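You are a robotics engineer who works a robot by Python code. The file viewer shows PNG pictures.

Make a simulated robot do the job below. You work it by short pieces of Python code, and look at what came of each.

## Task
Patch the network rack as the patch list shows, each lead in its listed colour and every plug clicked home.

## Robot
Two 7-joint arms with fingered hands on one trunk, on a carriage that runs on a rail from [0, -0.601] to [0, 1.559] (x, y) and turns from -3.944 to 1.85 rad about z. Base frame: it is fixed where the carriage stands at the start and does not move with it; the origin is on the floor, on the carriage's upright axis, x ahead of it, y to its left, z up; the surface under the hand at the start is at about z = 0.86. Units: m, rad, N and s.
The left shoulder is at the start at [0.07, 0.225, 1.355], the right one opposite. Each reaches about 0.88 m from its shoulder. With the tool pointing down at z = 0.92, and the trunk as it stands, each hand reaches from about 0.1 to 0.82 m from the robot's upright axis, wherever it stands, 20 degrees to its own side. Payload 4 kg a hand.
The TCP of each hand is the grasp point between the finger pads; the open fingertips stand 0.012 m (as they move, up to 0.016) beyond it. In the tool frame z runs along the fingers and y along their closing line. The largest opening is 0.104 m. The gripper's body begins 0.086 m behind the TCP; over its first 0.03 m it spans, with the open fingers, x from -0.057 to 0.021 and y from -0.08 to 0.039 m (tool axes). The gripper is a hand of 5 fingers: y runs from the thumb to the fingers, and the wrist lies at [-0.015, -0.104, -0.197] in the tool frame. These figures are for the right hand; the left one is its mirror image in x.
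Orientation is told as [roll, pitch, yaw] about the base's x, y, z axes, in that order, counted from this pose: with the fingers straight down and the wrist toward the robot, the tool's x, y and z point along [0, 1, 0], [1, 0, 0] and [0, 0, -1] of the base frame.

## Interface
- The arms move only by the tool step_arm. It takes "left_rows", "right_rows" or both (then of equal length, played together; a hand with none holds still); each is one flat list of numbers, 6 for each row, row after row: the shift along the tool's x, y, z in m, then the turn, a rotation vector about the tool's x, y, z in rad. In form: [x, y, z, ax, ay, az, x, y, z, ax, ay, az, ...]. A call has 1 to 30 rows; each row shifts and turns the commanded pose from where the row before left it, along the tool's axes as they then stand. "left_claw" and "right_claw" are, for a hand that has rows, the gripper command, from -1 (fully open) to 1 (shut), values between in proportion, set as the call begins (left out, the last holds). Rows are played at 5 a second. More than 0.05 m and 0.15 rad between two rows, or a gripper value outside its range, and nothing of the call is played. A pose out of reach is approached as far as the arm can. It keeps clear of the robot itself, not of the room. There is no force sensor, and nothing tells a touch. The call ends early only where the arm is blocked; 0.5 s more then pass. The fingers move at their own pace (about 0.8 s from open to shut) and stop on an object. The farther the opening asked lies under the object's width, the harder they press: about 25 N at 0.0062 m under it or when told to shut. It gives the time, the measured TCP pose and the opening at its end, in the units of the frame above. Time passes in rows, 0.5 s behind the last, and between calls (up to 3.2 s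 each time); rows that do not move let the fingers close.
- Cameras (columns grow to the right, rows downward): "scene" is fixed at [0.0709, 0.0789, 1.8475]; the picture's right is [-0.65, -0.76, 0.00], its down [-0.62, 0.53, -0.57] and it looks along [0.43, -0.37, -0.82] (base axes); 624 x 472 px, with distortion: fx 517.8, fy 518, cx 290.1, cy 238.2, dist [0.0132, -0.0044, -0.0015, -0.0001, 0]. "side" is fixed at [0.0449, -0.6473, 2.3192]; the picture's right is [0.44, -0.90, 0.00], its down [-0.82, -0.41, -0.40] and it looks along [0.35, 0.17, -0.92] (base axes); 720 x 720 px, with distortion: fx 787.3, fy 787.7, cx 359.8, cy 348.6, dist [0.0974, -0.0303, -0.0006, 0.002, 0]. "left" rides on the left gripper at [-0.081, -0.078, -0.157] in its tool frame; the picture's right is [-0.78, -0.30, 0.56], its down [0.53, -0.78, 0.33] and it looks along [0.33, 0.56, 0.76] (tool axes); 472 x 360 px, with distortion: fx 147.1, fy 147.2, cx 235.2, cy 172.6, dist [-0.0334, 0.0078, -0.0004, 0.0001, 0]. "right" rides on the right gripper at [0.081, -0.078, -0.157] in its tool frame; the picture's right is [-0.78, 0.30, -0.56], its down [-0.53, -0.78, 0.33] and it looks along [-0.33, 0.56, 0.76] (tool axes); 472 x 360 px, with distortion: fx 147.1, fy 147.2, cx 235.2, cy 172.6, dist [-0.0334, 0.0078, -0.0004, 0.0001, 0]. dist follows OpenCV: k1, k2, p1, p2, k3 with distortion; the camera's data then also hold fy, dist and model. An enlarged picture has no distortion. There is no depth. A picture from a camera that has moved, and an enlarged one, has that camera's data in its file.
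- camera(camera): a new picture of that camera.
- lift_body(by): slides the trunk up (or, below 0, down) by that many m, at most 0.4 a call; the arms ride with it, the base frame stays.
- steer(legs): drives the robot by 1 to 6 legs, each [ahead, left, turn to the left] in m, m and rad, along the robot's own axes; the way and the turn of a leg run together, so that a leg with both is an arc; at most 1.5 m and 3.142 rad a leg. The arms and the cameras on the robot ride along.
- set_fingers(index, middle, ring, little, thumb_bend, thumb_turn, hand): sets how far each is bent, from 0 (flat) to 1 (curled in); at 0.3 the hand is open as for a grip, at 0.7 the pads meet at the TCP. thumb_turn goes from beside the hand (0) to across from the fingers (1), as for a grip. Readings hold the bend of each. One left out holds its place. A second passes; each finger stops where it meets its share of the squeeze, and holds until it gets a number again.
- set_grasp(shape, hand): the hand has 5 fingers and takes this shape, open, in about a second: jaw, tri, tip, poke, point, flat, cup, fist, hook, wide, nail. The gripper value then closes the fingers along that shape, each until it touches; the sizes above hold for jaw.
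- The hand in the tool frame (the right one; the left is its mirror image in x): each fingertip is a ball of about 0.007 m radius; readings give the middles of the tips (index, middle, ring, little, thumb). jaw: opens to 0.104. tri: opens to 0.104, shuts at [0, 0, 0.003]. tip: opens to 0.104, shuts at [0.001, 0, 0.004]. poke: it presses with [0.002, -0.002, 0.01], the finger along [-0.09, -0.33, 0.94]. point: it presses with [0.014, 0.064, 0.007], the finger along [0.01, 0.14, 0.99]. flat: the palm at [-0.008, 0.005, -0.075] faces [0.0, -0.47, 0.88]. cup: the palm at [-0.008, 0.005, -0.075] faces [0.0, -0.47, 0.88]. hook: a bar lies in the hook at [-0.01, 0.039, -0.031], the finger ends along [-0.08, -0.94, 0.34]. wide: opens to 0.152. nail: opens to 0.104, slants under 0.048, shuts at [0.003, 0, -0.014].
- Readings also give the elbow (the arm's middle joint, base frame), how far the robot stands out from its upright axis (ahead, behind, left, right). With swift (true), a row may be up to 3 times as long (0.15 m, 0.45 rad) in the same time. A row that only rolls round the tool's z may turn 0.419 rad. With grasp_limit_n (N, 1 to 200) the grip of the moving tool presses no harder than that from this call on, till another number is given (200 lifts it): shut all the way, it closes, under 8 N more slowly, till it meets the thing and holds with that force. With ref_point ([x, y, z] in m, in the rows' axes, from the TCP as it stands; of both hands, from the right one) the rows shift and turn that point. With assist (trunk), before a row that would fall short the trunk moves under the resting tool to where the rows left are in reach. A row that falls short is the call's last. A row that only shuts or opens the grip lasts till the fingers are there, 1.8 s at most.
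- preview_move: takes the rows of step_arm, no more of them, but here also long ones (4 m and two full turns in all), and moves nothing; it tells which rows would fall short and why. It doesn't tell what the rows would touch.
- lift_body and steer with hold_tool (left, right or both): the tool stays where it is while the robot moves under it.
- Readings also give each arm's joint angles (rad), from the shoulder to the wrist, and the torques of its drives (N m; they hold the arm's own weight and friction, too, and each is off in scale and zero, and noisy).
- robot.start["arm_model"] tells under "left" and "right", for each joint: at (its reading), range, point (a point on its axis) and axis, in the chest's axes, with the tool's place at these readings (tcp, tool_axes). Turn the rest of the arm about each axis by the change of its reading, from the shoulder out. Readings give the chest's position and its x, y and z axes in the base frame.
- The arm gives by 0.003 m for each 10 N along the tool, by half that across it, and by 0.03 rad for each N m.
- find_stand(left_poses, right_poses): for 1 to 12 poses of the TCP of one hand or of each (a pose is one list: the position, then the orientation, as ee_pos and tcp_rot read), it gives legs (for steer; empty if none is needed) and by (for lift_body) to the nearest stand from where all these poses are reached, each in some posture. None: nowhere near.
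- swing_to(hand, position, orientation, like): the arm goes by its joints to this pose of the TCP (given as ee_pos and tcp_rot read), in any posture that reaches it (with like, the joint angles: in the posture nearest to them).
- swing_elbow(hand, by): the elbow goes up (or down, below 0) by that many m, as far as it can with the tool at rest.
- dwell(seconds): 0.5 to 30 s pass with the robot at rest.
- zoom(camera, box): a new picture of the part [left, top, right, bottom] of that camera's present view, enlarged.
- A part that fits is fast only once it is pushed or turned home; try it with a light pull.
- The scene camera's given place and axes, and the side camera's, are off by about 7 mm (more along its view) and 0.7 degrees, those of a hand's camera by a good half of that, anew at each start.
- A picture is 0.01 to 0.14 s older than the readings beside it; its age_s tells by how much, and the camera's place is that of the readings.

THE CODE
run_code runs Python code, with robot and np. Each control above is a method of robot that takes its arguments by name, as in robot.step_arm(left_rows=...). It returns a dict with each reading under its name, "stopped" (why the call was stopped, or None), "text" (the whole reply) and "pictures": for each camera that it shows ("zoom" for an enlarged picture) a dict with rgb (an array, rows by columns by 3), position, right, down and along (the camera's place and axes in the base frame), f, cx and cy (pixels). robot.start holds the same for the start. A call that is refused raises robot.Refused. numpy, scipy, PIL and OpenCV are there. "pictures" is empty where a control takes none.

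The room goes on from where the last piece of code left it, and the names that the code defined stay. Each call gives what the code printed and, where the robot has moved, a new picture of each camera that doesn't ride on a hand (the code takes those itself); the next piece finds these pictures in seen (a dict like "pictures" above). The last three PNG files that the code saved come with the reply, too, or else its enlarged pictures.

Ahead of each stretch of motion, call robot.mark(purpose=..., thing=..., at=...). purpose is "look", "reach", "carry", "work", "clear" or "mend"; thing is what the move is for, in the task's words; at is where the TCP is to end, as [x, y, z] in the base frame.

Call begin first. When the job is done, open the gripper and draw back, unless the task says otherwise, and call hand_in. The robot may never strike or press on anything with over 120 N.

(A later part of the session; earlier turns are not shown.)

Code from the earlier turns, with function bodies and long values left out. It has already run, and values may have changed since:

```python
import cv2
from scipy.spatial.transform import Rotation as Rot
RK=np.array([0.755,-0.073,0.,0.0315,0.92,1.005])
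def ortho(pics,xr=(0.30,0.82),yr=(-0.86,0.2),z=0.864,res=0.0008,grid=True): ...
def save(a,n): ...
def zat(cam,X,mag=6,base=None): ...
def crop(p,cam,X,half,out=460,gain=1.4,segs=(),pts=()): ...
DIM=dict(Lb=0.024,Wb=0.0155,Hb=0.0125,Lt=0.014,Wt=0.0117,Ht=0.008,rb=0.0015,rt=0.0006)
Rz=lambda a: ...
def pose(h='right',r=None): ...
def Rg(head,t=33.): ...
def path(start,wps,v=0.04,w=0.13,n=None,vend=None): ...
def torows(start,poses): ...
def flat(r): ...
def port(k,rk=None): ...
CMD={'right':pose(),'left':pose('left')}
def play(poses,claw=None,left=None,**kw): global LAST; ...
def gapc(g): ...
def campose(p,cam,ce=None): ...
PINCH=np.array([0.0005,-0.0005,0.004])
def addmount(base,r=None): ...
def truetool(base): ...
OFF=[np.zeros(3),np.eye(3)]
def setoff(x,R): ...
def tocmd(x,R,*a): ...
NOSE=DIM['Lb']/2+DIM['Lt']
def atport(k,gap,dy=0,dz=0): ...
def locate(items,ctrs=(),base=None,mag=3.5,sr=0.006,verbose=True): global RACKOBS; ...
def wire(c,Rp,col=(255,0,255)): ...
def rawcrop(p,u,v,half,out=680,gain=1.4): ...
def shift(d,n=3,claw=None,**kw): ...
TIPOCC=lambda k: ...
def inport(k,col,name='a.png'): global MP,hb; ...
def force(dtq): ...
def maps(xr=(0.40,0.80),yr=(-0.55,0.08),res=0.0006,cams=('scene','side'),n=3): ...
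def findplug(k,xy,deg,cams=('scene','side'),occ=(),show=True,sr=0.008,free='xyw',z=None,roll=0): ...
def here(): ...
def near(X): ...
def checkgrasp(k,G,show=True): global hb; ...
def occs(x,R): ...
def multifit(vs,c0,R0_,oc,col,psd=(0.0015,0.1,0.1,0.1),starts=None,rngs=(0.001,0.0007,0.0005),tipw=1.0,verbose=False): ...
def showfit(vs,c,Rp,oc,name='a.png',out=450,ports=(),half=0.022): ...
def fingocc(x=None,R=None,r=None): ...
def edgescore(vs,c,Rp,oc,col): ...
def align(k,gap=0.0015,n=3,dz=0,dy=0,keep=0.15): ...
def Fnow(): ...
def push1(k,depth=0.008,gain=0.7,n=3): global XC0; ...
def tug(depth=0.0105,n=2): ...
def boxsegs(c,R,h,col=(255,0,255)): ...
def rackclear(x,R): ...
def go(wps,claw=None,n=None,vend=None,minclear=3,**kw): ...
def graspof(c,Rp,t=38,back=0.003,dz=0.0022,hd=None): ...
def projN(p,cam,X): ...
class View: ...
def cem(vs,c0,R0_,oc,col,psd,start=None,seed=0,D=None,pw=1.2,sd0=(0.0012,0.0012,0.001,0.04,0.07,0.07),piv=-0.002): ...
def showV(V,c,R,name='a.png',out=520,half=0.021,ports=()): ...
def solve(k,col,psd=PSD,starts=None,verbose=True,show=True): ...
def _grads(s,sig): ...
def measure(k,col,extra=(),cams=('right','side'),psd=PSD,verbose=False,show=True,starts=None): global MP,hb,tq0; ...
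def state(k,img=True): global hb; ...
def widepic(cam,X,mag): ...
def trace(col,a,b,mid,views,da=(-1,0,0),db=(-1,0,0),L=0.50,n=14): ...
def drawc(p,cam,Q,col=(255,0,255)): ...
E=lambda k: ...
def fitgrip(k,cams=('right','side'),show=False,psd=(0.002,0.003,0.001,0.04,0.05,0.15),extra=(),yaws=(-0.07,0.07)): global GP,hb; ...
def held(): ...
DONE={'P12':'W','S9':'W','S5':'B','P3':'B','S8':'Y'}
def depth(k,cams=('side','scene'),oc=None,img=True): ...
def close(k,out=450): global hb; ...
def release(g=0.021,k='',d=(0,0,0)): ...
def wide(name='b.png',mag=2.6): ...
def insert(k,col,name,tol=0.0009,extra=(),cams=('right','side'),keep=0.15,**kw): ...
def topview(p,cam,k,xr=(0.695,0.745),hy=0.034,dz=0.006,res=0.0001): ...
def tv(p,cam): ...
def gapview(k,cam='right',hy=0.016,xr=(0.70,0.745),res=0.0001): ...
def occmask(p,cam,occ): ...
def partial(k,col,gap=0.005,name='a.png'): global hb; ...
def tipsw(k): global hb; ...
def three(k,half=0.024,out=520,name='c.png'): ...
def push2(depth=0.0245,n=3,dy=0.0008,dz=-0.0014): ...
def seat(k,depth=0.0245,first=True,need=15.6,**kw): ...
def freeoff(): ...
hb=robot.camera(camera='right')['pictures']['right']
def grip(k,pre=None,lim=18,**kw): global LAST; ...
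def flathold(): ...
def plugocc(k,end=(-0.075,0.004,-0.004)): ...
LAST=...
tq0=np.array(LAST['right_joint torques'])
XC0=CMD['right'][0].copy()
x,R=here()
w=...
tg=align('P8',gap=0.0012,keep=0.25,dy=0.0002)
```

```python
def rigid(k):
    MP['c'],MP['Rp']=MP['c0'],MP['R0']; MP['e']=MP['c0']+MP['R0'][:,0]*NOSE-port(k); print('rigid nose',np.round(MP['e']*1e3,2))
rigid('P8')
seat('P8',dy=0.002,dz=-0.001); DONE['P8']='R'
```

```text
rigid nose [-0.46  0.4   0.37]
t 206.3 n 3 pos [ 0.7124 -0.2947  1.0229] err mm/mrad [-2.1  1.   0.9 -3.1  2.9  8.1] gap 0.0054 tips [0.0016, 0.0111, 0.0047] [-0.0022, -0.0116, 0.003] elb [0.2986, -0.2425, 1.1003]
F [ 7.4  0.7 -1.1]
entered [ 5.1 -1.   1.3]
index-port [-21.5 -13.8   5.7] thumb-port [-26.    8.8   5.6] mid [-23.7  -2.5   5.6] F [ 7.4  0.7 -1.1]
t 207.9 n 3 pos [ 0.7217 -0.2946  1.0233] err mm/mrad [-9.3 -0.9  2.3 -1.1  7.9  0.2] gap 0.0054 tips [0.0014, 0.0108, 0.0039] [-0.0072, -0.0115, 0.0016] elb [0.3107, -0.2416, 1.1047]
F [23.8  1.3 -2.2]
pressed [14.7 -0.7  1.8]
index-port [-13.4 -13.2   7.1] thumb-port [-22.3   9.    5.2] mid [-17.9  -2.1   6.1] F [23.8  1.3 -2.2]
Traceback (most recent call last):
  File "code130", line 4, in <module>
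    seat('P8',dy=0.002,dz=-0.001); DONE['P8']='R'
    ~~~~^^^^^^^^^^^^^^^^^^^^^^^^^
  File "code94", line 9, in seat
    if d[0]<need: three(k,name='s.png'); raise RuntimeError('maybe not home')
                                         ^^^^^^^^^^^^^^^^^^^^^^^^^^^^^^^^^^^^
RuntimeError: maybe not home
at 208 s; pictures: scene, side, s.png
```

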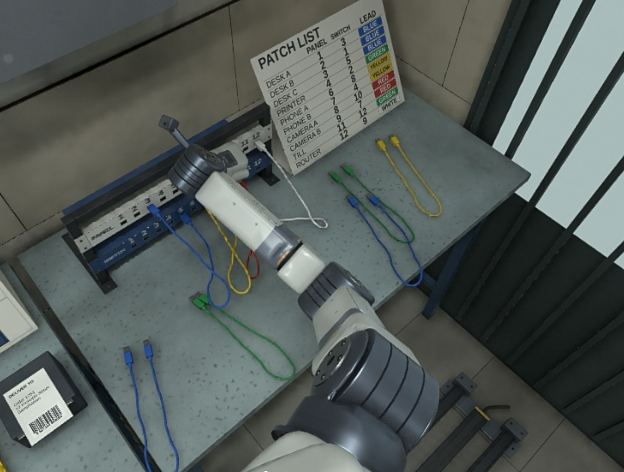

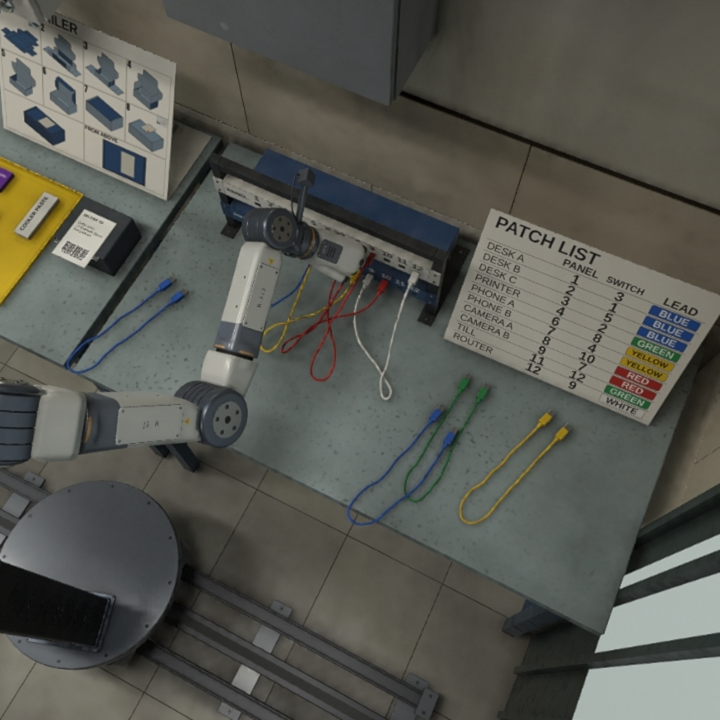

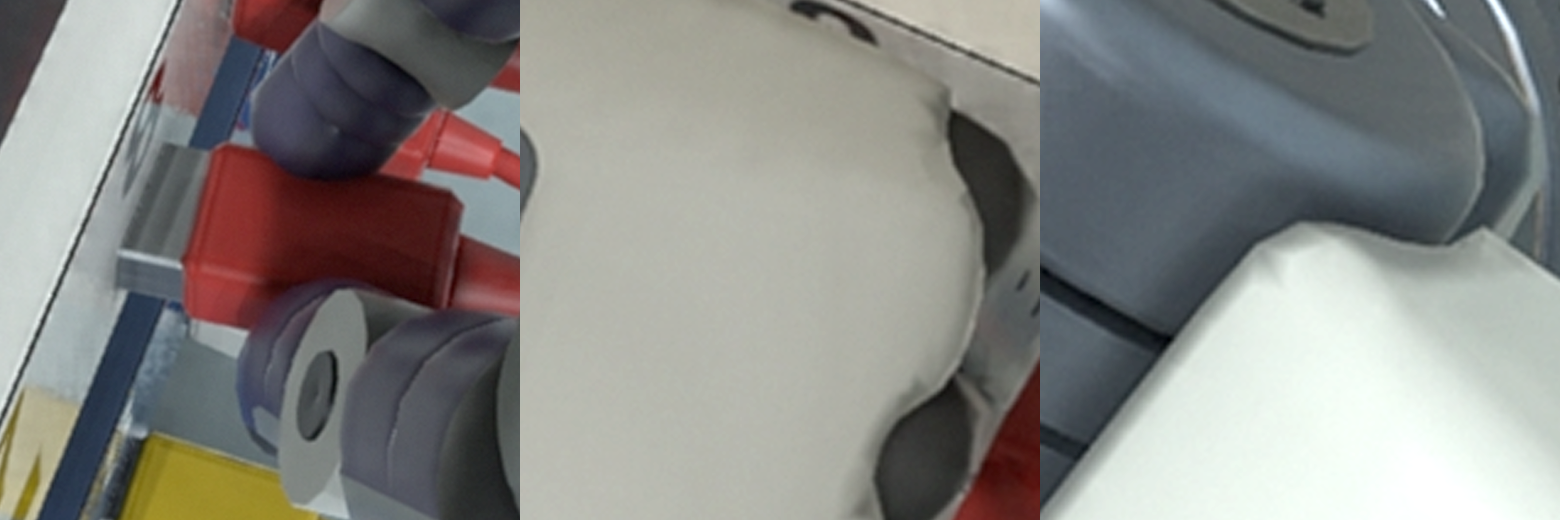

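```python
def toboot(k,gap,unload,tilt=46,hd=0.0,dy=-0.0008,dz=-0.0003,g=0.018):
    global LAST
    R2=Rg(hd,tilt); G2=port(k)+[-0.0318-gap,dy,dz]-R2@PINCH
    x,R=CMD['right']
    play([(x+(unload-x)*s,R) for s in (0.7,1.0,1.0)],claw=gapc(g))
    T=LAST['right_fingertips']
    if T[0][1]-T[4][1]<0.0285: LAST=robot.dwell(seconds=0.5)
    OFF[0]=np.array([0.001,0.0018,0.0003]); OFF[1]=Rot.from_rotvec([0.001,-0.001,0.004]).as_matrix()
    go([(G2,R2)],n=4,minclear=0); tipsw(k); three(k,half=0.032)
robot.mark(purpose='mend',thing='red plug in panel port 8',at=(port('P8')+[-0.039,0,0.002]).tolist())
toboot('P8',0.005,XC0+[0.0115,0.001,-0.001])
```

```text
t 209.0 n 3 pos [ 0.7195 -0.2918  1.022 ] err mm/mrad [ 1.5  2.9  1.  -2.   1.9  3.1] gap 0.0202 tips [-0.0012, 0.0155, 0.003] [-0.0005, -0.0175, 0.0033] elb [0.3017, -0.245, 1.1027]
t 210.3 n 4 pos [ 0.6986 -0.2922  1.0166] err mm/mrad [ 0.8  3.2  1.1 -0.  -3.1  2.8] gap 0.0213 tips [0.0001, 0.0158, 0.0042] [-0.0005, -0.0175, 0.0033] elb [0.2391, -0.2514, 1.072]
index-port [-36.1 -16.8  -0.2] thumb-port [-37.1  16.5  -0. ] mid [-36.6  -0.2  -0.1] F [ 0.9 -1.  -0.6]
at 210 s; pictures: scene, side, c.png
```

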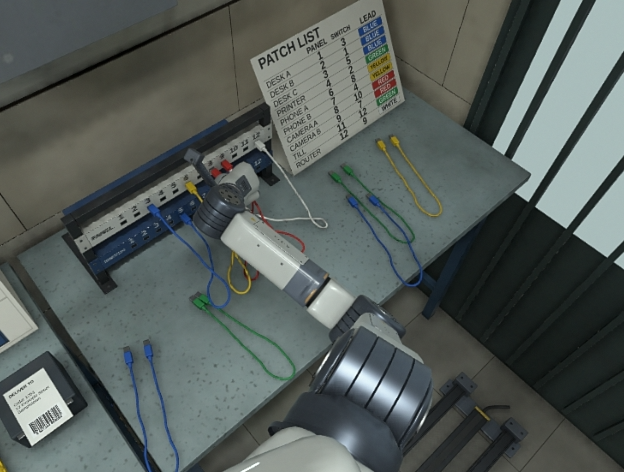

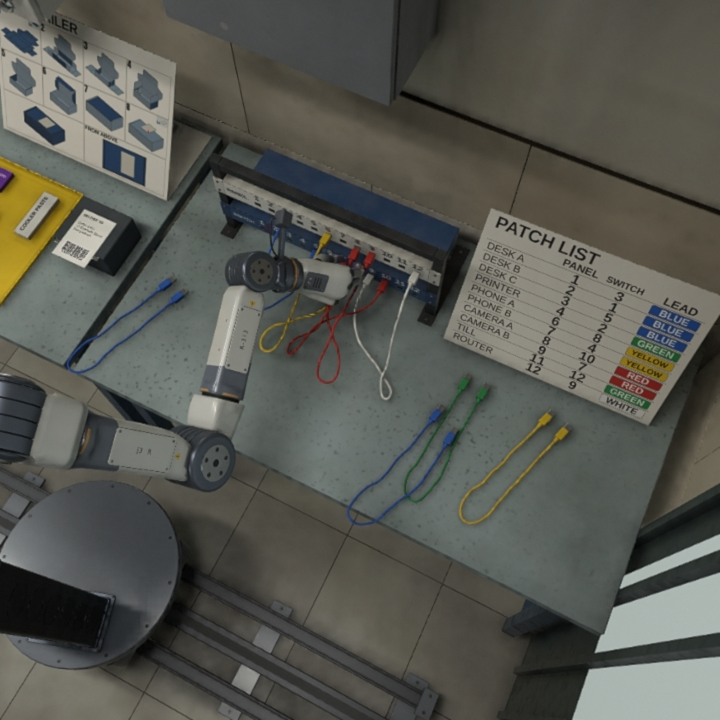

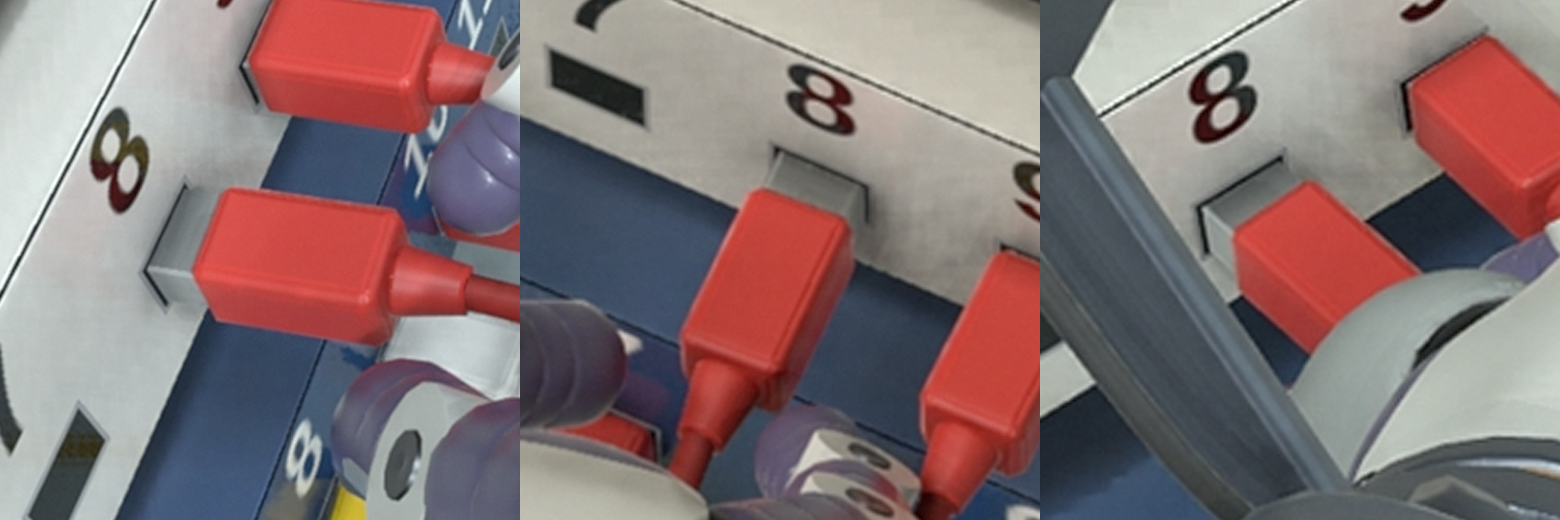

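```python
def fitin(k,col,gap,cams=('right','side','scene'),extra=(),show=False):
    X=port(k)+[-0.014,0,0]; vs=[]
    for cam in cams:
        p=zat(cam,X,6,hb if cam=='right' else None); vs.append((p,cam))
        if cam=='right': p['_pe']=hb['_pe']
    x,R=truetool(hb); oc=occs(x,R); oc['scene']=oc['side']+[(x+R@np.array([0.02,-0.10,-0.19]),x+R@np.array([0.09,-0.085,-0.165]),0.016)]
    for c_ in oc: oc[c_]=oc[c_]+list(extra)
    Rp=Rz(RK[2]); c0=port(k)+[-0.012-gap,0,0]; D=dict(DIM,Lt=max(0.0018,gap),Ln=0.001,cn=0.0001)
    sc,c,Rq,mu,V=max([cem(vs,c0,Rp,oc,col,(0.002,0.0004,0.0004,0.05,0.08,0.1),st,i,D=D,piv=0.016+gap) for i,st in enumerate([None,(0,0,0,0,-0.08,0.06)])],key=lambda o:o[0])
    print('score %.2f'%sc,'gap %.1f'%((port(k)-c-Rq[:,0]*0.012)[0]*1e3),'rpy',np.degrees(Rot.from_matrix(Rq).as_euler('xyz')).round(1),'boot-port',np.round((c-Rq[:,0]*0.0195-port(k))*1e3,1))
    showV(V,c,Rq,'a.png' if show else None,out=400,half=0.026); return sc,c,Rq
def midtips():
    x,R=truetool(hb); T=np.array(LAST['right_fingertips']); return x+R@(T[0]+T[4])/2
def bootpush(k,boot=None,gap=0.005,lim=16,lean=0.0025,extra=0.0105):
    global LAST,tq0,XC0
    if boot is not None:
        d=boot-midtips(); d[1]=0 if abs(d[1])<0.003 else d[1]*0.5; d[0]=0 if abs(d[0])<0.0012 else d[0]; print('adjust',np.round(d*1e3,1))
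        if np.abs(d).max()>0.0014: shift(d,1)
    play([CMD['right']],claw=1.0,grasp_limit_n=lim); T=LAST['right_fingertips']
    if T[0][1]-T[4][1]>0.021: LAST=robot.dwell(seconds=0.5)
    tq0=np.array(LAST['right_joint torques']); tipsw(k); m=midtips()-port(k); x,R=CMD['right']
    XC0=x+[0,-m[1]*1.2,-m[2]]; L=gap+extra
    robot.mark(purpose='work',thing='press plug home in %s port %s'%('panel' if k[0]=='P' else 'switch',k[1:]),at=(here()[0]+[gap,0,0]).tolist())
    play([(x+(XC0-x)*a+np.array([L*s,lean*s,-0.0018*s]),R) for a,s in[(0.8,0.1),(1,0.38),(1,0.7),(1,1)]])
    tipsw(k); im=three(k,half=0.028,out=420,name='c.png'); return midtips()-port(k)
def boottug(k,gap=0.005):
    x,R=CMD['right']; shift(XC0+[gap-0.003,0,0]-x,2); tipsw(k); three(k,half=0.028,out=420,name='s.png')
sc,c,Rq=fitin('P8','R',0.0055,show=True)
assert sc>1.5
m=bootpush('P8',c-Rq[:,0]*0.0195,gap=0.0055)
```

```text
score 3.27 gap 5.0 rpy [ 0.7 -5.1  2.8] boot-port [-36.3  -1.9  -2.7]
adjust [ 0.   0.  -2.6]
t 210.8 n 1 pos [ 0.6996 -0.2937  1.0136] err mm/mrad [ 1.8  1.7  0.6 -0.  -1.1  1.8] gap 0.0214 tips [0.0001, 0.0158, 0.0042] [-0.0005, -0.0175, 0.0033] elb [0.2382, -0.2511, 1.0737]
t 212.6 n 1 pos [ 0.6997 -0.2938  1.0133] err mm/mrad [ 1.9  1.6  0.3 -0.  -1.1  1.8] gap 0.0046 tips [0.0012, 0.0089, 0.0038] [-0.0001, -0.0072, 0.002] elb [0.2382, -0.2511, 1.0737]
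index-port [-36.2 -10.9  -2.7] thumb-port [-38.3   5.2  -2.4] mid [-37.3  -2.8  -2.5] F [0. 0. 0.]
t 213.8 n 4 pos [ 0.7053 -0.2911  1.014 ] err mm/mrad [-8.5 -1.6  0.3 -2.   3.9 -7.2] gap 0.0036 tips [0.0019, 0.0084, 0.0037] [-0.0011, -0.0061, 0.0023] elb [0.2504, -0.2438, 1.0745]
index-port [-28.5  -7.3  -1.3] thumb-port [-31.5   7.2  -2.5] mid [-30.   -0.1  -1.9] F [19.2  3.  -0.6]
at 214 s; pictures: scene, side, a.png, c.png
```

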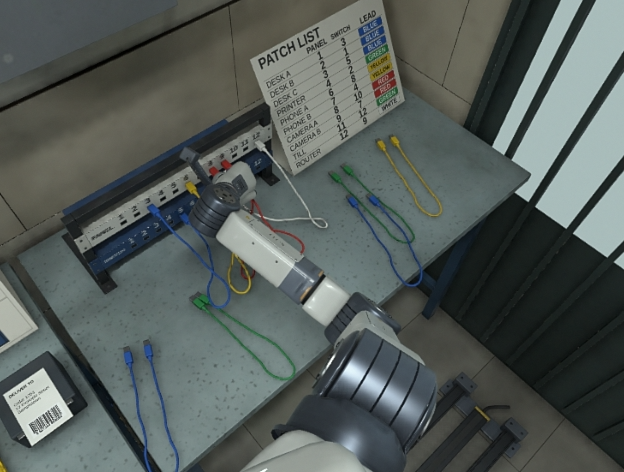

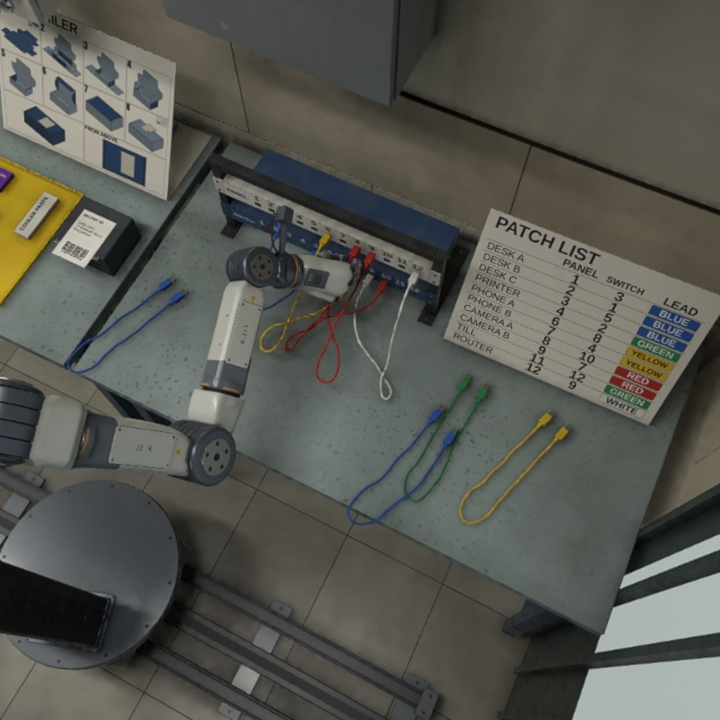

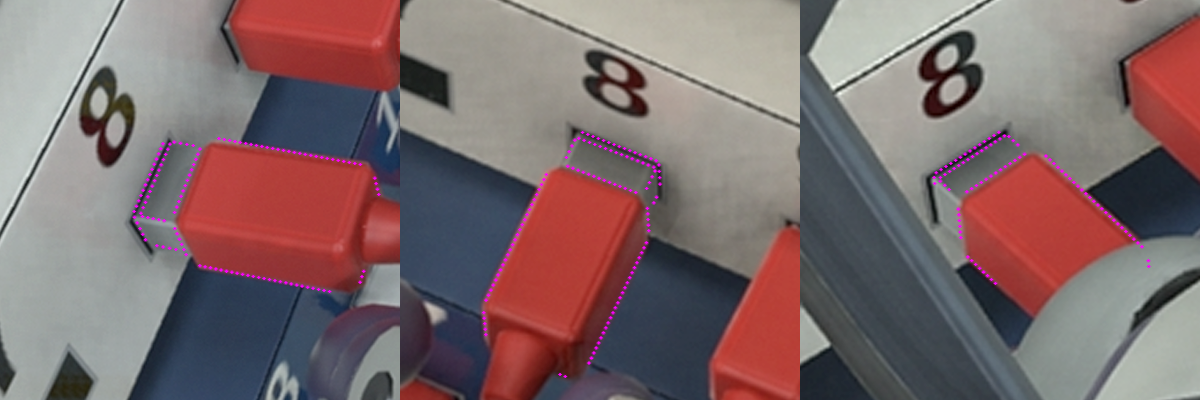

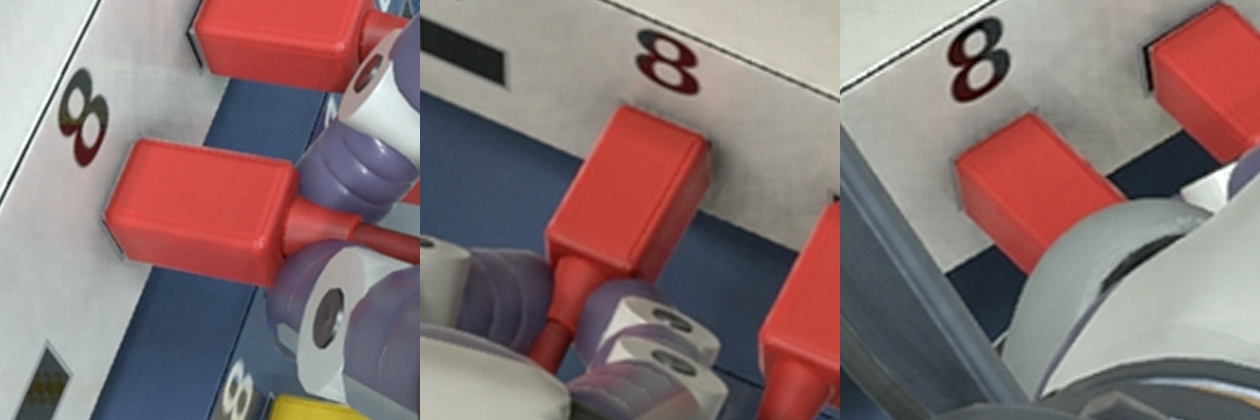

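```python
x,R=CMD['right']; shift(XC0+[-0.0005,0,0]-x,2); tipsw('P8'); three('P8',half=0.028,out=420,name='s.png')
ims=[]
for k in ['P6','P8','P9','P12']:
    row=[]
    for cam in ['side','right']:
        X=port(k)+[-0.004,0,0.003]
        try:
            a=zat(cam,X,6,hb if cam=='right' else None)
            if cam=='right': a['_pe']=hb['_pe']
            Rc,t=campose(a,cam); row.append(crop(a,cam,X,0.014*a['f']/((X-t)@Rc[:,2]),330))
        except Exception as e: row.append(np.zeros((330,330,3),np.uint8))
    ims.append(np.vstack(row))
save(np.hstack(ims),'c.png')
```

```text
t 214.6 n 2 pos [ 0.7021 -0.2915  1.0158] err mm/mrad [ 4.8  0.5  0.3 -1.  -1.1  0.8] gap 0.0034 tips [0.0027, 0.0088, 0.0037] [0.001, -0.0059, 0.0022] elb [0.2438, -0.2498, 1.0753]
index-port [-31.7  -7.1   0. ] thumb-port [-34.    7.6  -0.1] mid [-32.9   0.2  -0. ] F [-9.3  1.2  1.1]
at 215 s; pictures: scene, side, s.png, c.png
```

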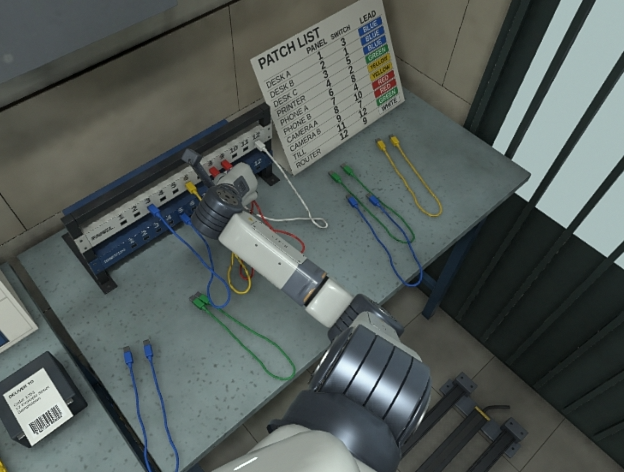

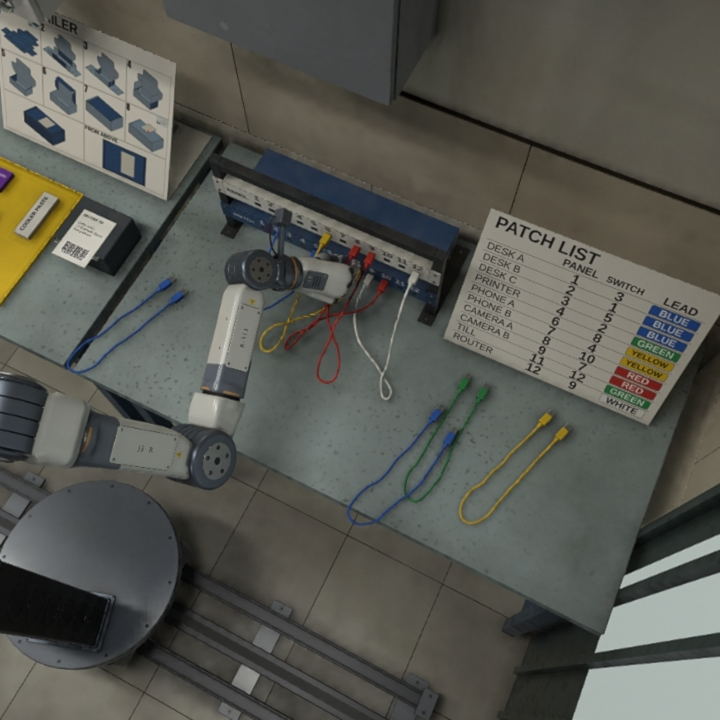

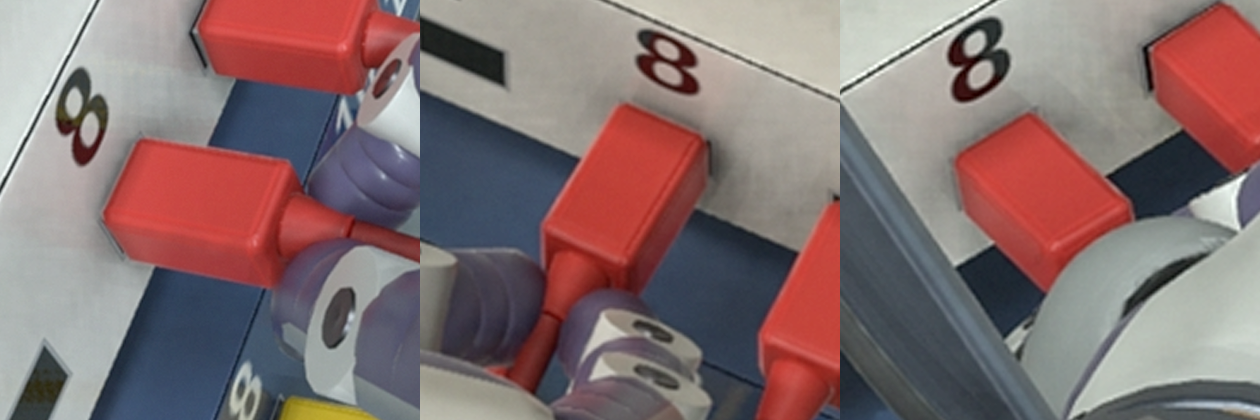

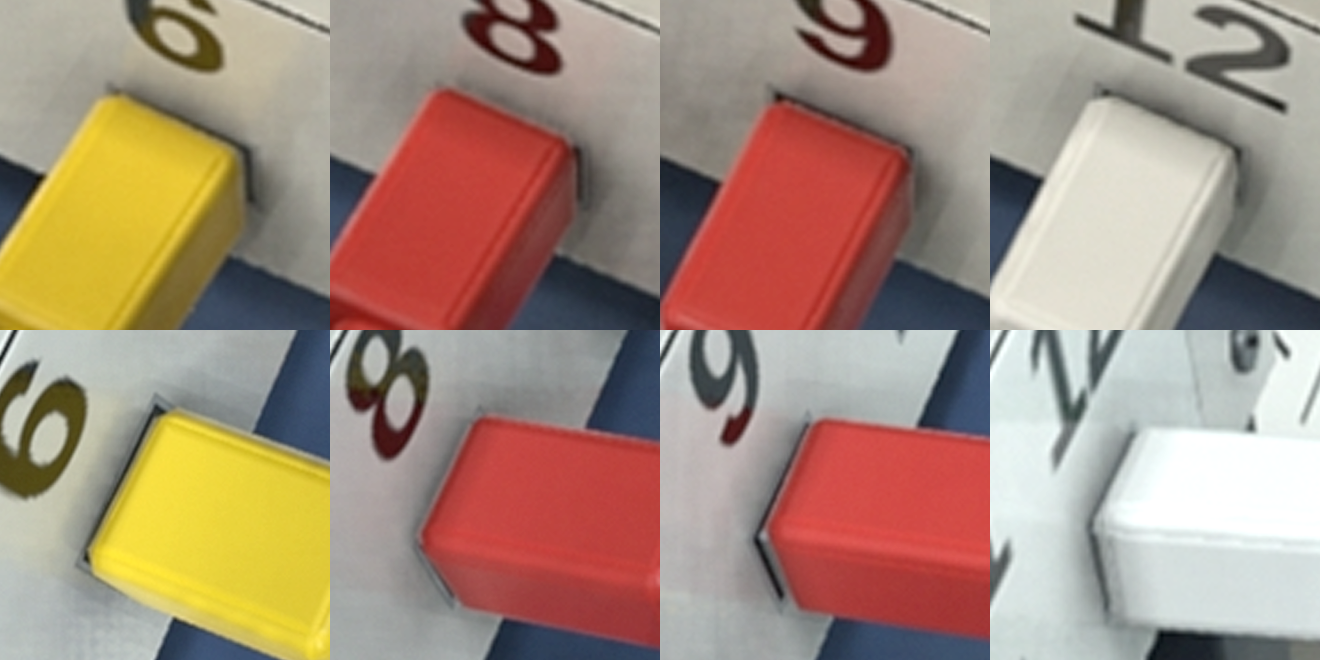

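```python
DONE['P8']='R'; MASKCOLS=''
maps((0.32,0.72),(-0.28,0.12),res=0.0005)
a=findplug('G1',(0.57,-0.11),3,show=False,sr=0.005); b=findplug('G2',(0.569,-0.127),8,show=False,sr=0.005)
save(np.vstack([a,b]),'p.png')
```

```text
G1 score 0.77 [ 0.5663 -0.1113  0.8658] rpy [0.  0.  8.2] [82, 34] 0.206
G2 score 0.65 [ 0.5661 -0.1272  0.8658] rpy [ 0.   0.  14.1] [75] 0.232
at 215 s; pictures: m_scene.png, m_side.png, p.png
```

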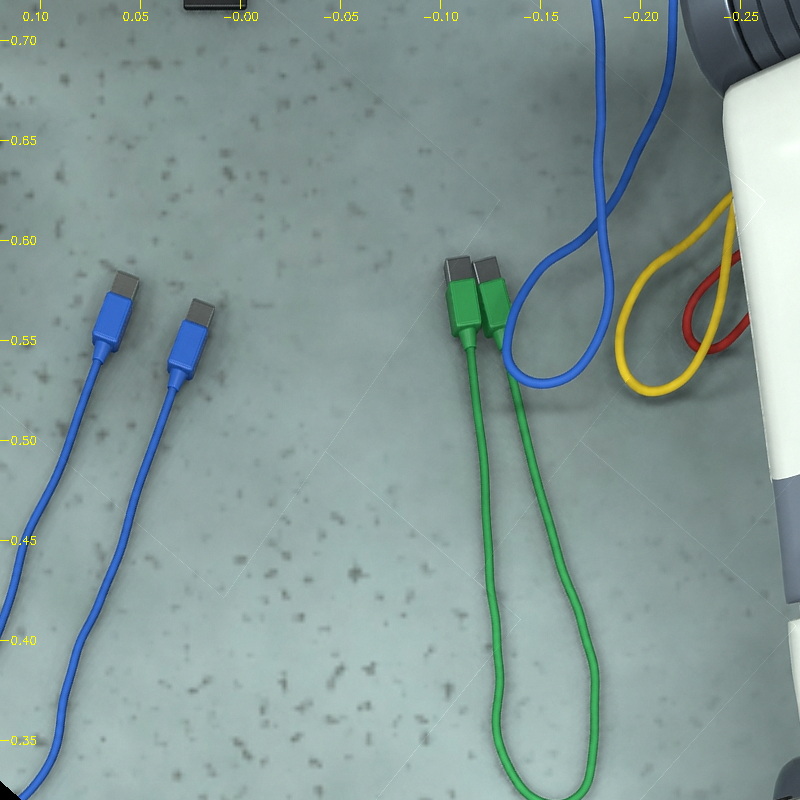

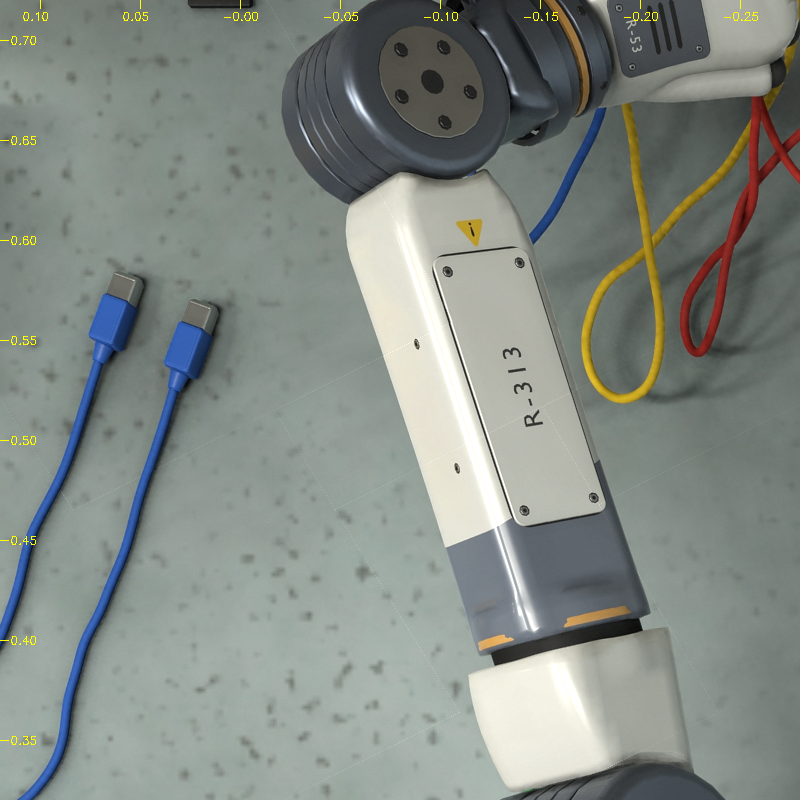

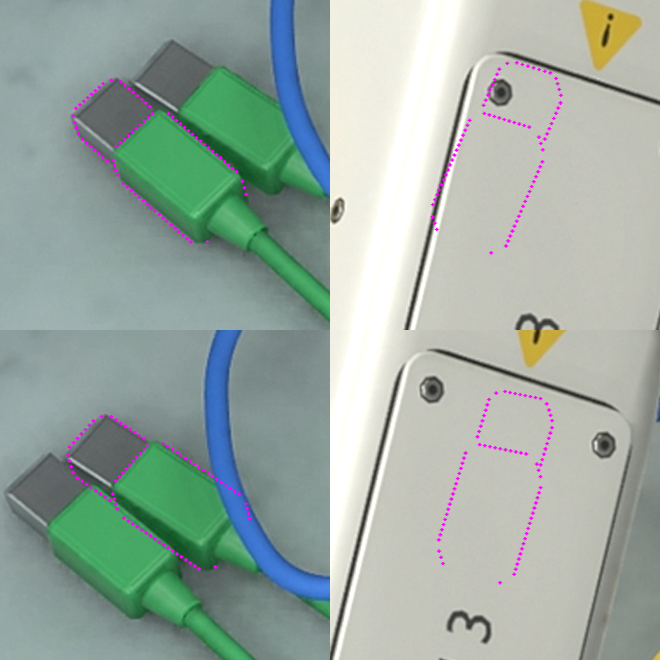

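```python
def byindex(p,R,g=0.028): return np.array(p)-R@np.array([0.0003,g/2+0.0068,0.004])
RS=Rg(0.05,31); zi=0.8688
pts=[(0.478,-0.1372,zi+0.002),(0.492,-0.135,zi),(0.512,-0.1315,zi),(0.535,-0.1255,zi),(0.546,-0.1145,zi),(0.560,-0.1125,zi),(0.572,-0.107,zi),(0.579,-0.066,zi)]
x,R=here()
w=[(x+[-0.014,0.002,0.018],R,0.018),(x+[-0.07,0.03,0.04],Rg(0,40)),(np.array([0.52,-0.16,1.02]),RS),(np.array([0.468,-0.118,0.96]),RS),(byindex((0.470,-0.138,0.895),RS),RS,0.03)]+[(byindex(p,RS),RS,0.013) for p in pts]
ps=path(CMD['right'],[tocmd(*q) for q in w]); print(len(ps),min(rackclear(a+OFF[0],OFF[1]@b) for a,b in ps))
print(robot.preview_move(right_rows=flat(torows(CMD['right'],ps[:30])))['text'])
X=np.array([0.52,-0.125,0.863]); a=zat('scene',X,6)
im=ortho([(a,'scene')],(0.46,0.60),(-0.175,-0.075),0.863,0.0002)
for p in pts: cv2.circle(im,(int((-0.075-p[1])/0.0002),int((0.60-p[0])/0.0002)),35,(255,0,255),1)
save(im,'c.png')
```

```text
26 (36.0, 0)
every row is in reach
right fingertips at the last pose, as now bent (base frame): [[0.579, -0.054, 0.87], [0.536, -0.045, 0.918], [0.519, -0.044, 0.915], [0.506, -0.043, 0.913], [0.576, -0.039, 0.871]]
at 215 s; pictures: scene, side, c.png
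```

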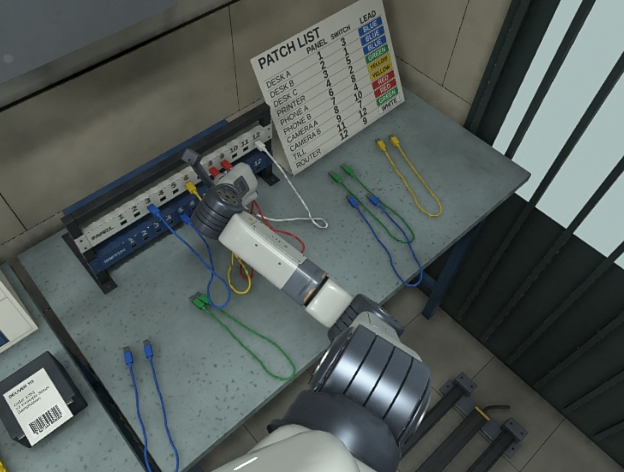

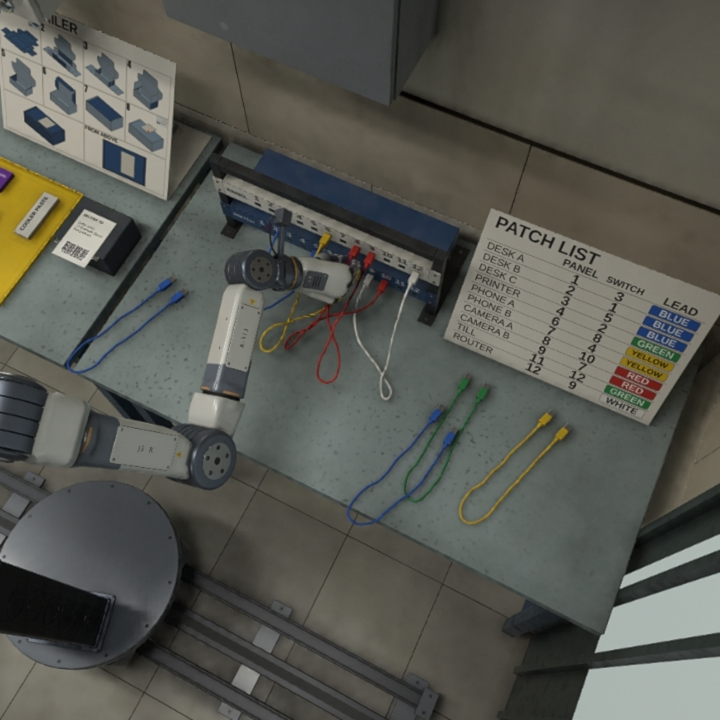

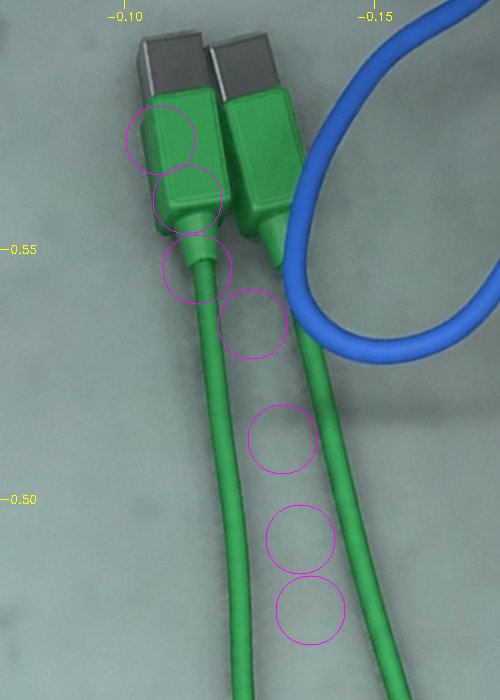

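```python
release(0.017,'in panel port 8',(0.0045,0,0))
freeoff(); x,R=here()
robot.mark(purpose='reach',thing='green lead on the left, between its cables',at=byindex(pts[2],RS).tolist())
w=[(x+[-0.014,0.002,0.018],R,0.018),(x+[-0.07,0.03,0.04],Rg(0,40)),(np.array([0.52,-0.16,1.02]),RS),(np.array([0.468,-0.118,0.96]),RS),(byindex((0.470,-0.138,0.895),RS),RS,0.03),(byindex((0.480,-0.137,zi+0.003),RS),RS,0.014),(byindex((0.50,-0.1335,zi+0.0005),RS),RS,0.012)]
go(w,claw=gapc(0.028))
hb=robot.camera(camera='right')['pictures']['right']; addmount(hb); locate([],near(pose()[0]),hb); x,R=truetool(hb); setoff(x,R)
T=np.array(LAST['right_fingertips']); print('index',x+R@T[0],'thumb',x+R@T[4])
def look3(X,half=0.05,out=520,mag=4,name='c.png'):
    X=np.array(X,float); p=zat('right',X,mag,hb); p['_pe']=hb['_pe']; ims=[]
    for a,cam in[(p,'right'),(zat('side',X),'side'),(zat('scene',X),'scene')]:
        Rc,t=campose(a,cam); ims.append(crop(a,cam,X,half*a['f']/((X-t)@Rc[:,2]),out))
    save(np.hstack(ims),name)
look3((0.53,-0.125,0.868),0.06,mag=3)
```

```text
t 215.3 n 1 pos [ 0.7034 -0.2897  1.0157] err mm/mrad [ 1.6  2.3  0.2 -1.  -1.1  0.8] gap 0.0137 tips [0.001, 0.0148, 0.0042] [0.0001, -0.0146, 0.0024] elb [0.2406, -0.2499, 1.0745]
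t 219.3 n 17 pos [ 0.4942 -0.1133  0.874 ] err mm/mrad [-1.6  1.   1.4 -1.1  1.   1.8] gap 0.0243 tips [-0.0003, 0.02, 0.0035] [0.0001, -0.0223, 0.0033] elb [0.0972, -0.1732, 1.0271]
locate n 36 / 36 pe [-0.2  0.5 -0.4 -0.8  0.  -2.4] med px 0.49
true-cmd mm [-1.4  0.4  1.6] mrad [-1.2  4.3  4. ]
index [ 0.497  -0.1338  0.8711] thumb [ 0.4951 -0.0916  0.8714]
at 219 s; pictures: scene, side, c.png
```

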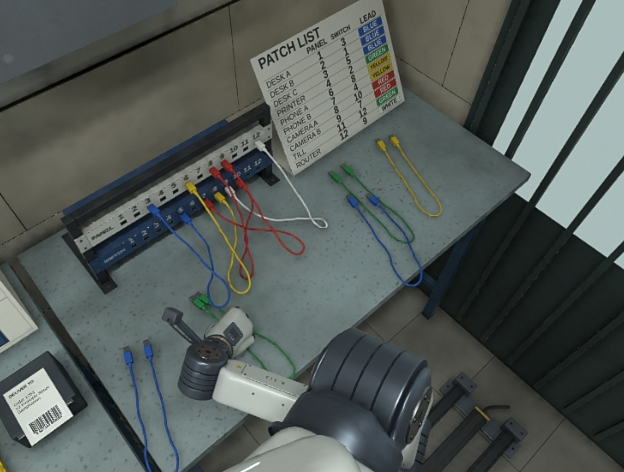

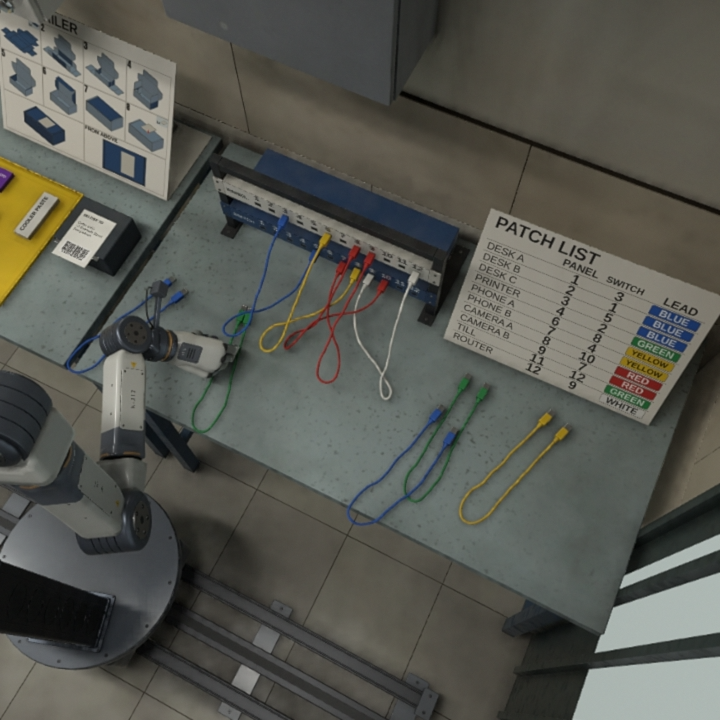

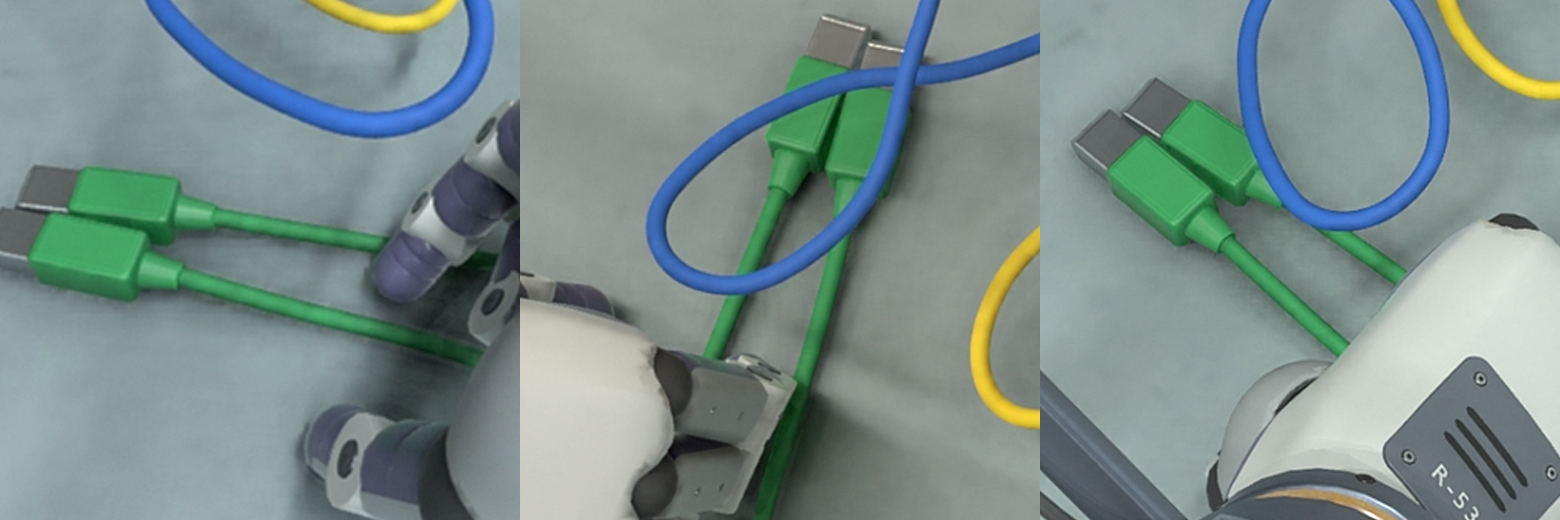

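```python
def gapfit(k,cams=('side','scene','right'),out=200):
    global MASKCOLS
    col=DONE[k]; MASKCOLS=''.join(c for c in 'RYBG' if c!=col); X=port(k)+[-0.012,0,0]; vs=[]
    for cam in cams:
        try: p=zat(cam,X,6,hb if cam=='right' else None)
        except Exception: continue
        if cam=='right': p['_pe']=hb['_pe']
        vs.append((p,cam))
    Rp=Rz(RK[2]); c0=port(k)+[-0.012-0.001,0,0]; D=dict(DIM,Lt=0.0018,Ln=0.0017,Wt=0.003,Ht=0.003,cn=0.0005,rt=0.0001)
    sc,c,Rq,mu,V=max([cem(vs,c0,Rp,{},col,(0.002,0.0005,0.0005,0.05,0.08,0.08),st,i,D=D,piv=0.018,sd0=(0.001,0.0003,0.0003,0.02,0.04,0.04)) for i,st in enumerate([None,(0,0,0,0,-0.07,0)])],key=lambda o:o[0])
    print(k,'score %.2f'%sc,'gap %.2f'%((port(k)-c-Rq[:,0]*DIM['Lb']/2)[0]*1e3),'rpy',np.degrees(Rot.from_matrix(Rq).as_euler('xyz')).round(1),'front yz',np.round((c+Rq[:,0]*0.012-port(k))[1:]*1e3,1))
    MASKCOLS=''; return showV(V,c,Rq,None,out=out,half=0.022)
ims=[gapfit(k,('side','scene')) for k in ['P3','P6','P8','P9','P12','S5','S7','S8','S9','S10']]
save(np.vstack([np.hstack(ims[0:5]),np.hstack(ims[5:10])]),'c.png')
```

```text
P3 score 3.31 gap 0.67 rpy [-0.6 -1.7  2.6] front yz [-0.1 -0.3]
P6 score 4.76 gap 0.70 rpy [-0.3 -0.5 -2.5] front yz [ 0.5 -0.1]
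P8 score 4.14 gap 0.48 rpy [-1.   3.1 -0.6] front yz [0.4 0.3]
P9 score 4.13 gap 0.60 rpy [-0.7 -1.   1.2] front yz [-0.2 -0.2]
P12 score 4.72 gap 0.61 rpy [-0.7 -0.5 -0.5] front yz [ 0.2 -0.1]
S5 score 3.49 gap 0.41 rpy [-0.1 -1.5  2.1] front yz [-0.  -0.4]
S7 score 3.59 gap 0.31 rpy [-2.7 -1.1  0.8] front yz [ 0.2 -0.1]
S8 score 4.59 gap 1.15 rpy [-1.1 -1.5  2.9] front yz [-0.1 -0. ]
S9 score 4.36 gap 0.90 rpy [-1.3 -0.2 -3.2] front yz [ 0.6 -0.1]
S10 score 3.96 gap 0.25 rpy [-1.3 -0.5 -0.6] front yz [ 0.4 -0. ]
at 219 s; pictures: c.png
```

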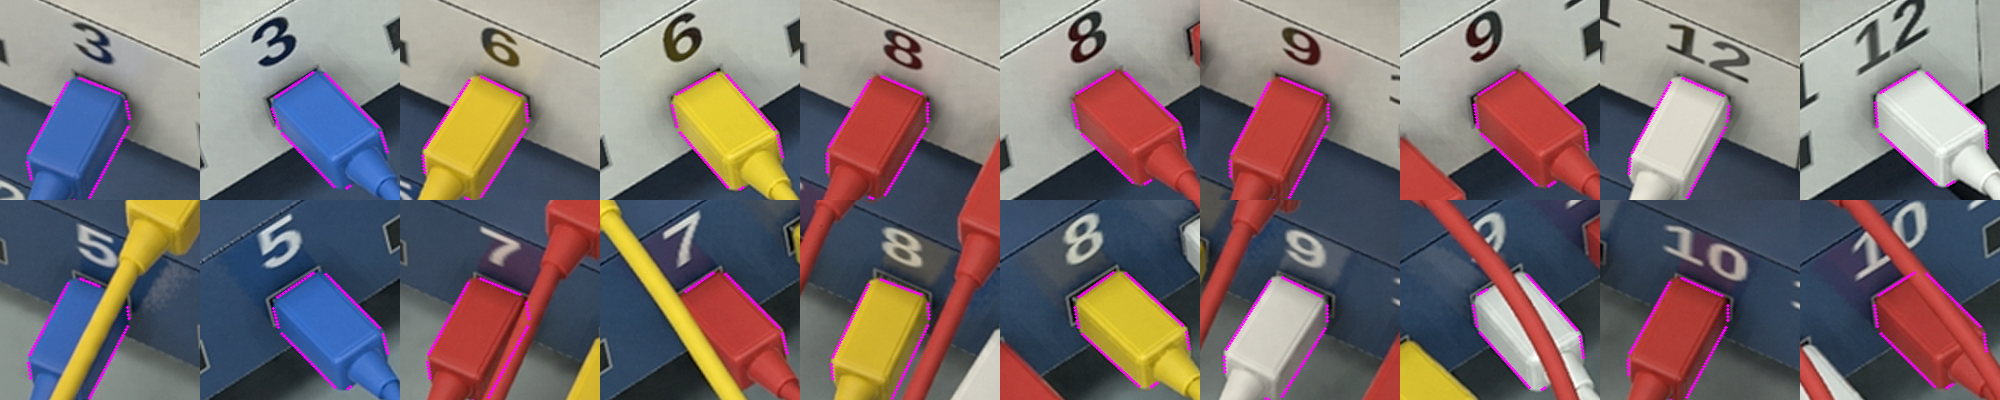

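```python
OFF[0]=np.array([-0.0005,0.0003,0.0014])
robot.mark(purpose='work',thing='part the two plugs of the green lead',at=byindex(pts[-1],RS).tolist())
go([(byindex(p,RS,0.026),RS,0.012) for p in pts[2:]])
hb=robot.camera(camera='right')['pictures']['right']; addmount(hb); locate([],near(pose()[0]),hb); x,R=truetool(hb); setoff(x,R)
look3((0.565,-0.095,0.868),0.07,mag=2.5)
```

```text
t 221.9 n 11 pos [ 0.5743 -0.0453  0.8717] err mm/mrad [-1.9  1.3  1.   2.1 -1.5  2.8] gap 0.0295 tips [-0.0001, 0.0203, 0.0038] [0.0018, -0.0212, 0.0024] elb [0.1929, -0.1358, 1.0255]
locate n 42 / 42 pe [ 0.6  0.2 -0.2 -0.4 -0.7 -1.7] med px 0.44
true-cmd mm [-2.2  1.6  1.4] mrad [ 3.2 -0.9  4. ]
at 222 s; pictures: scene, side, c.png
```

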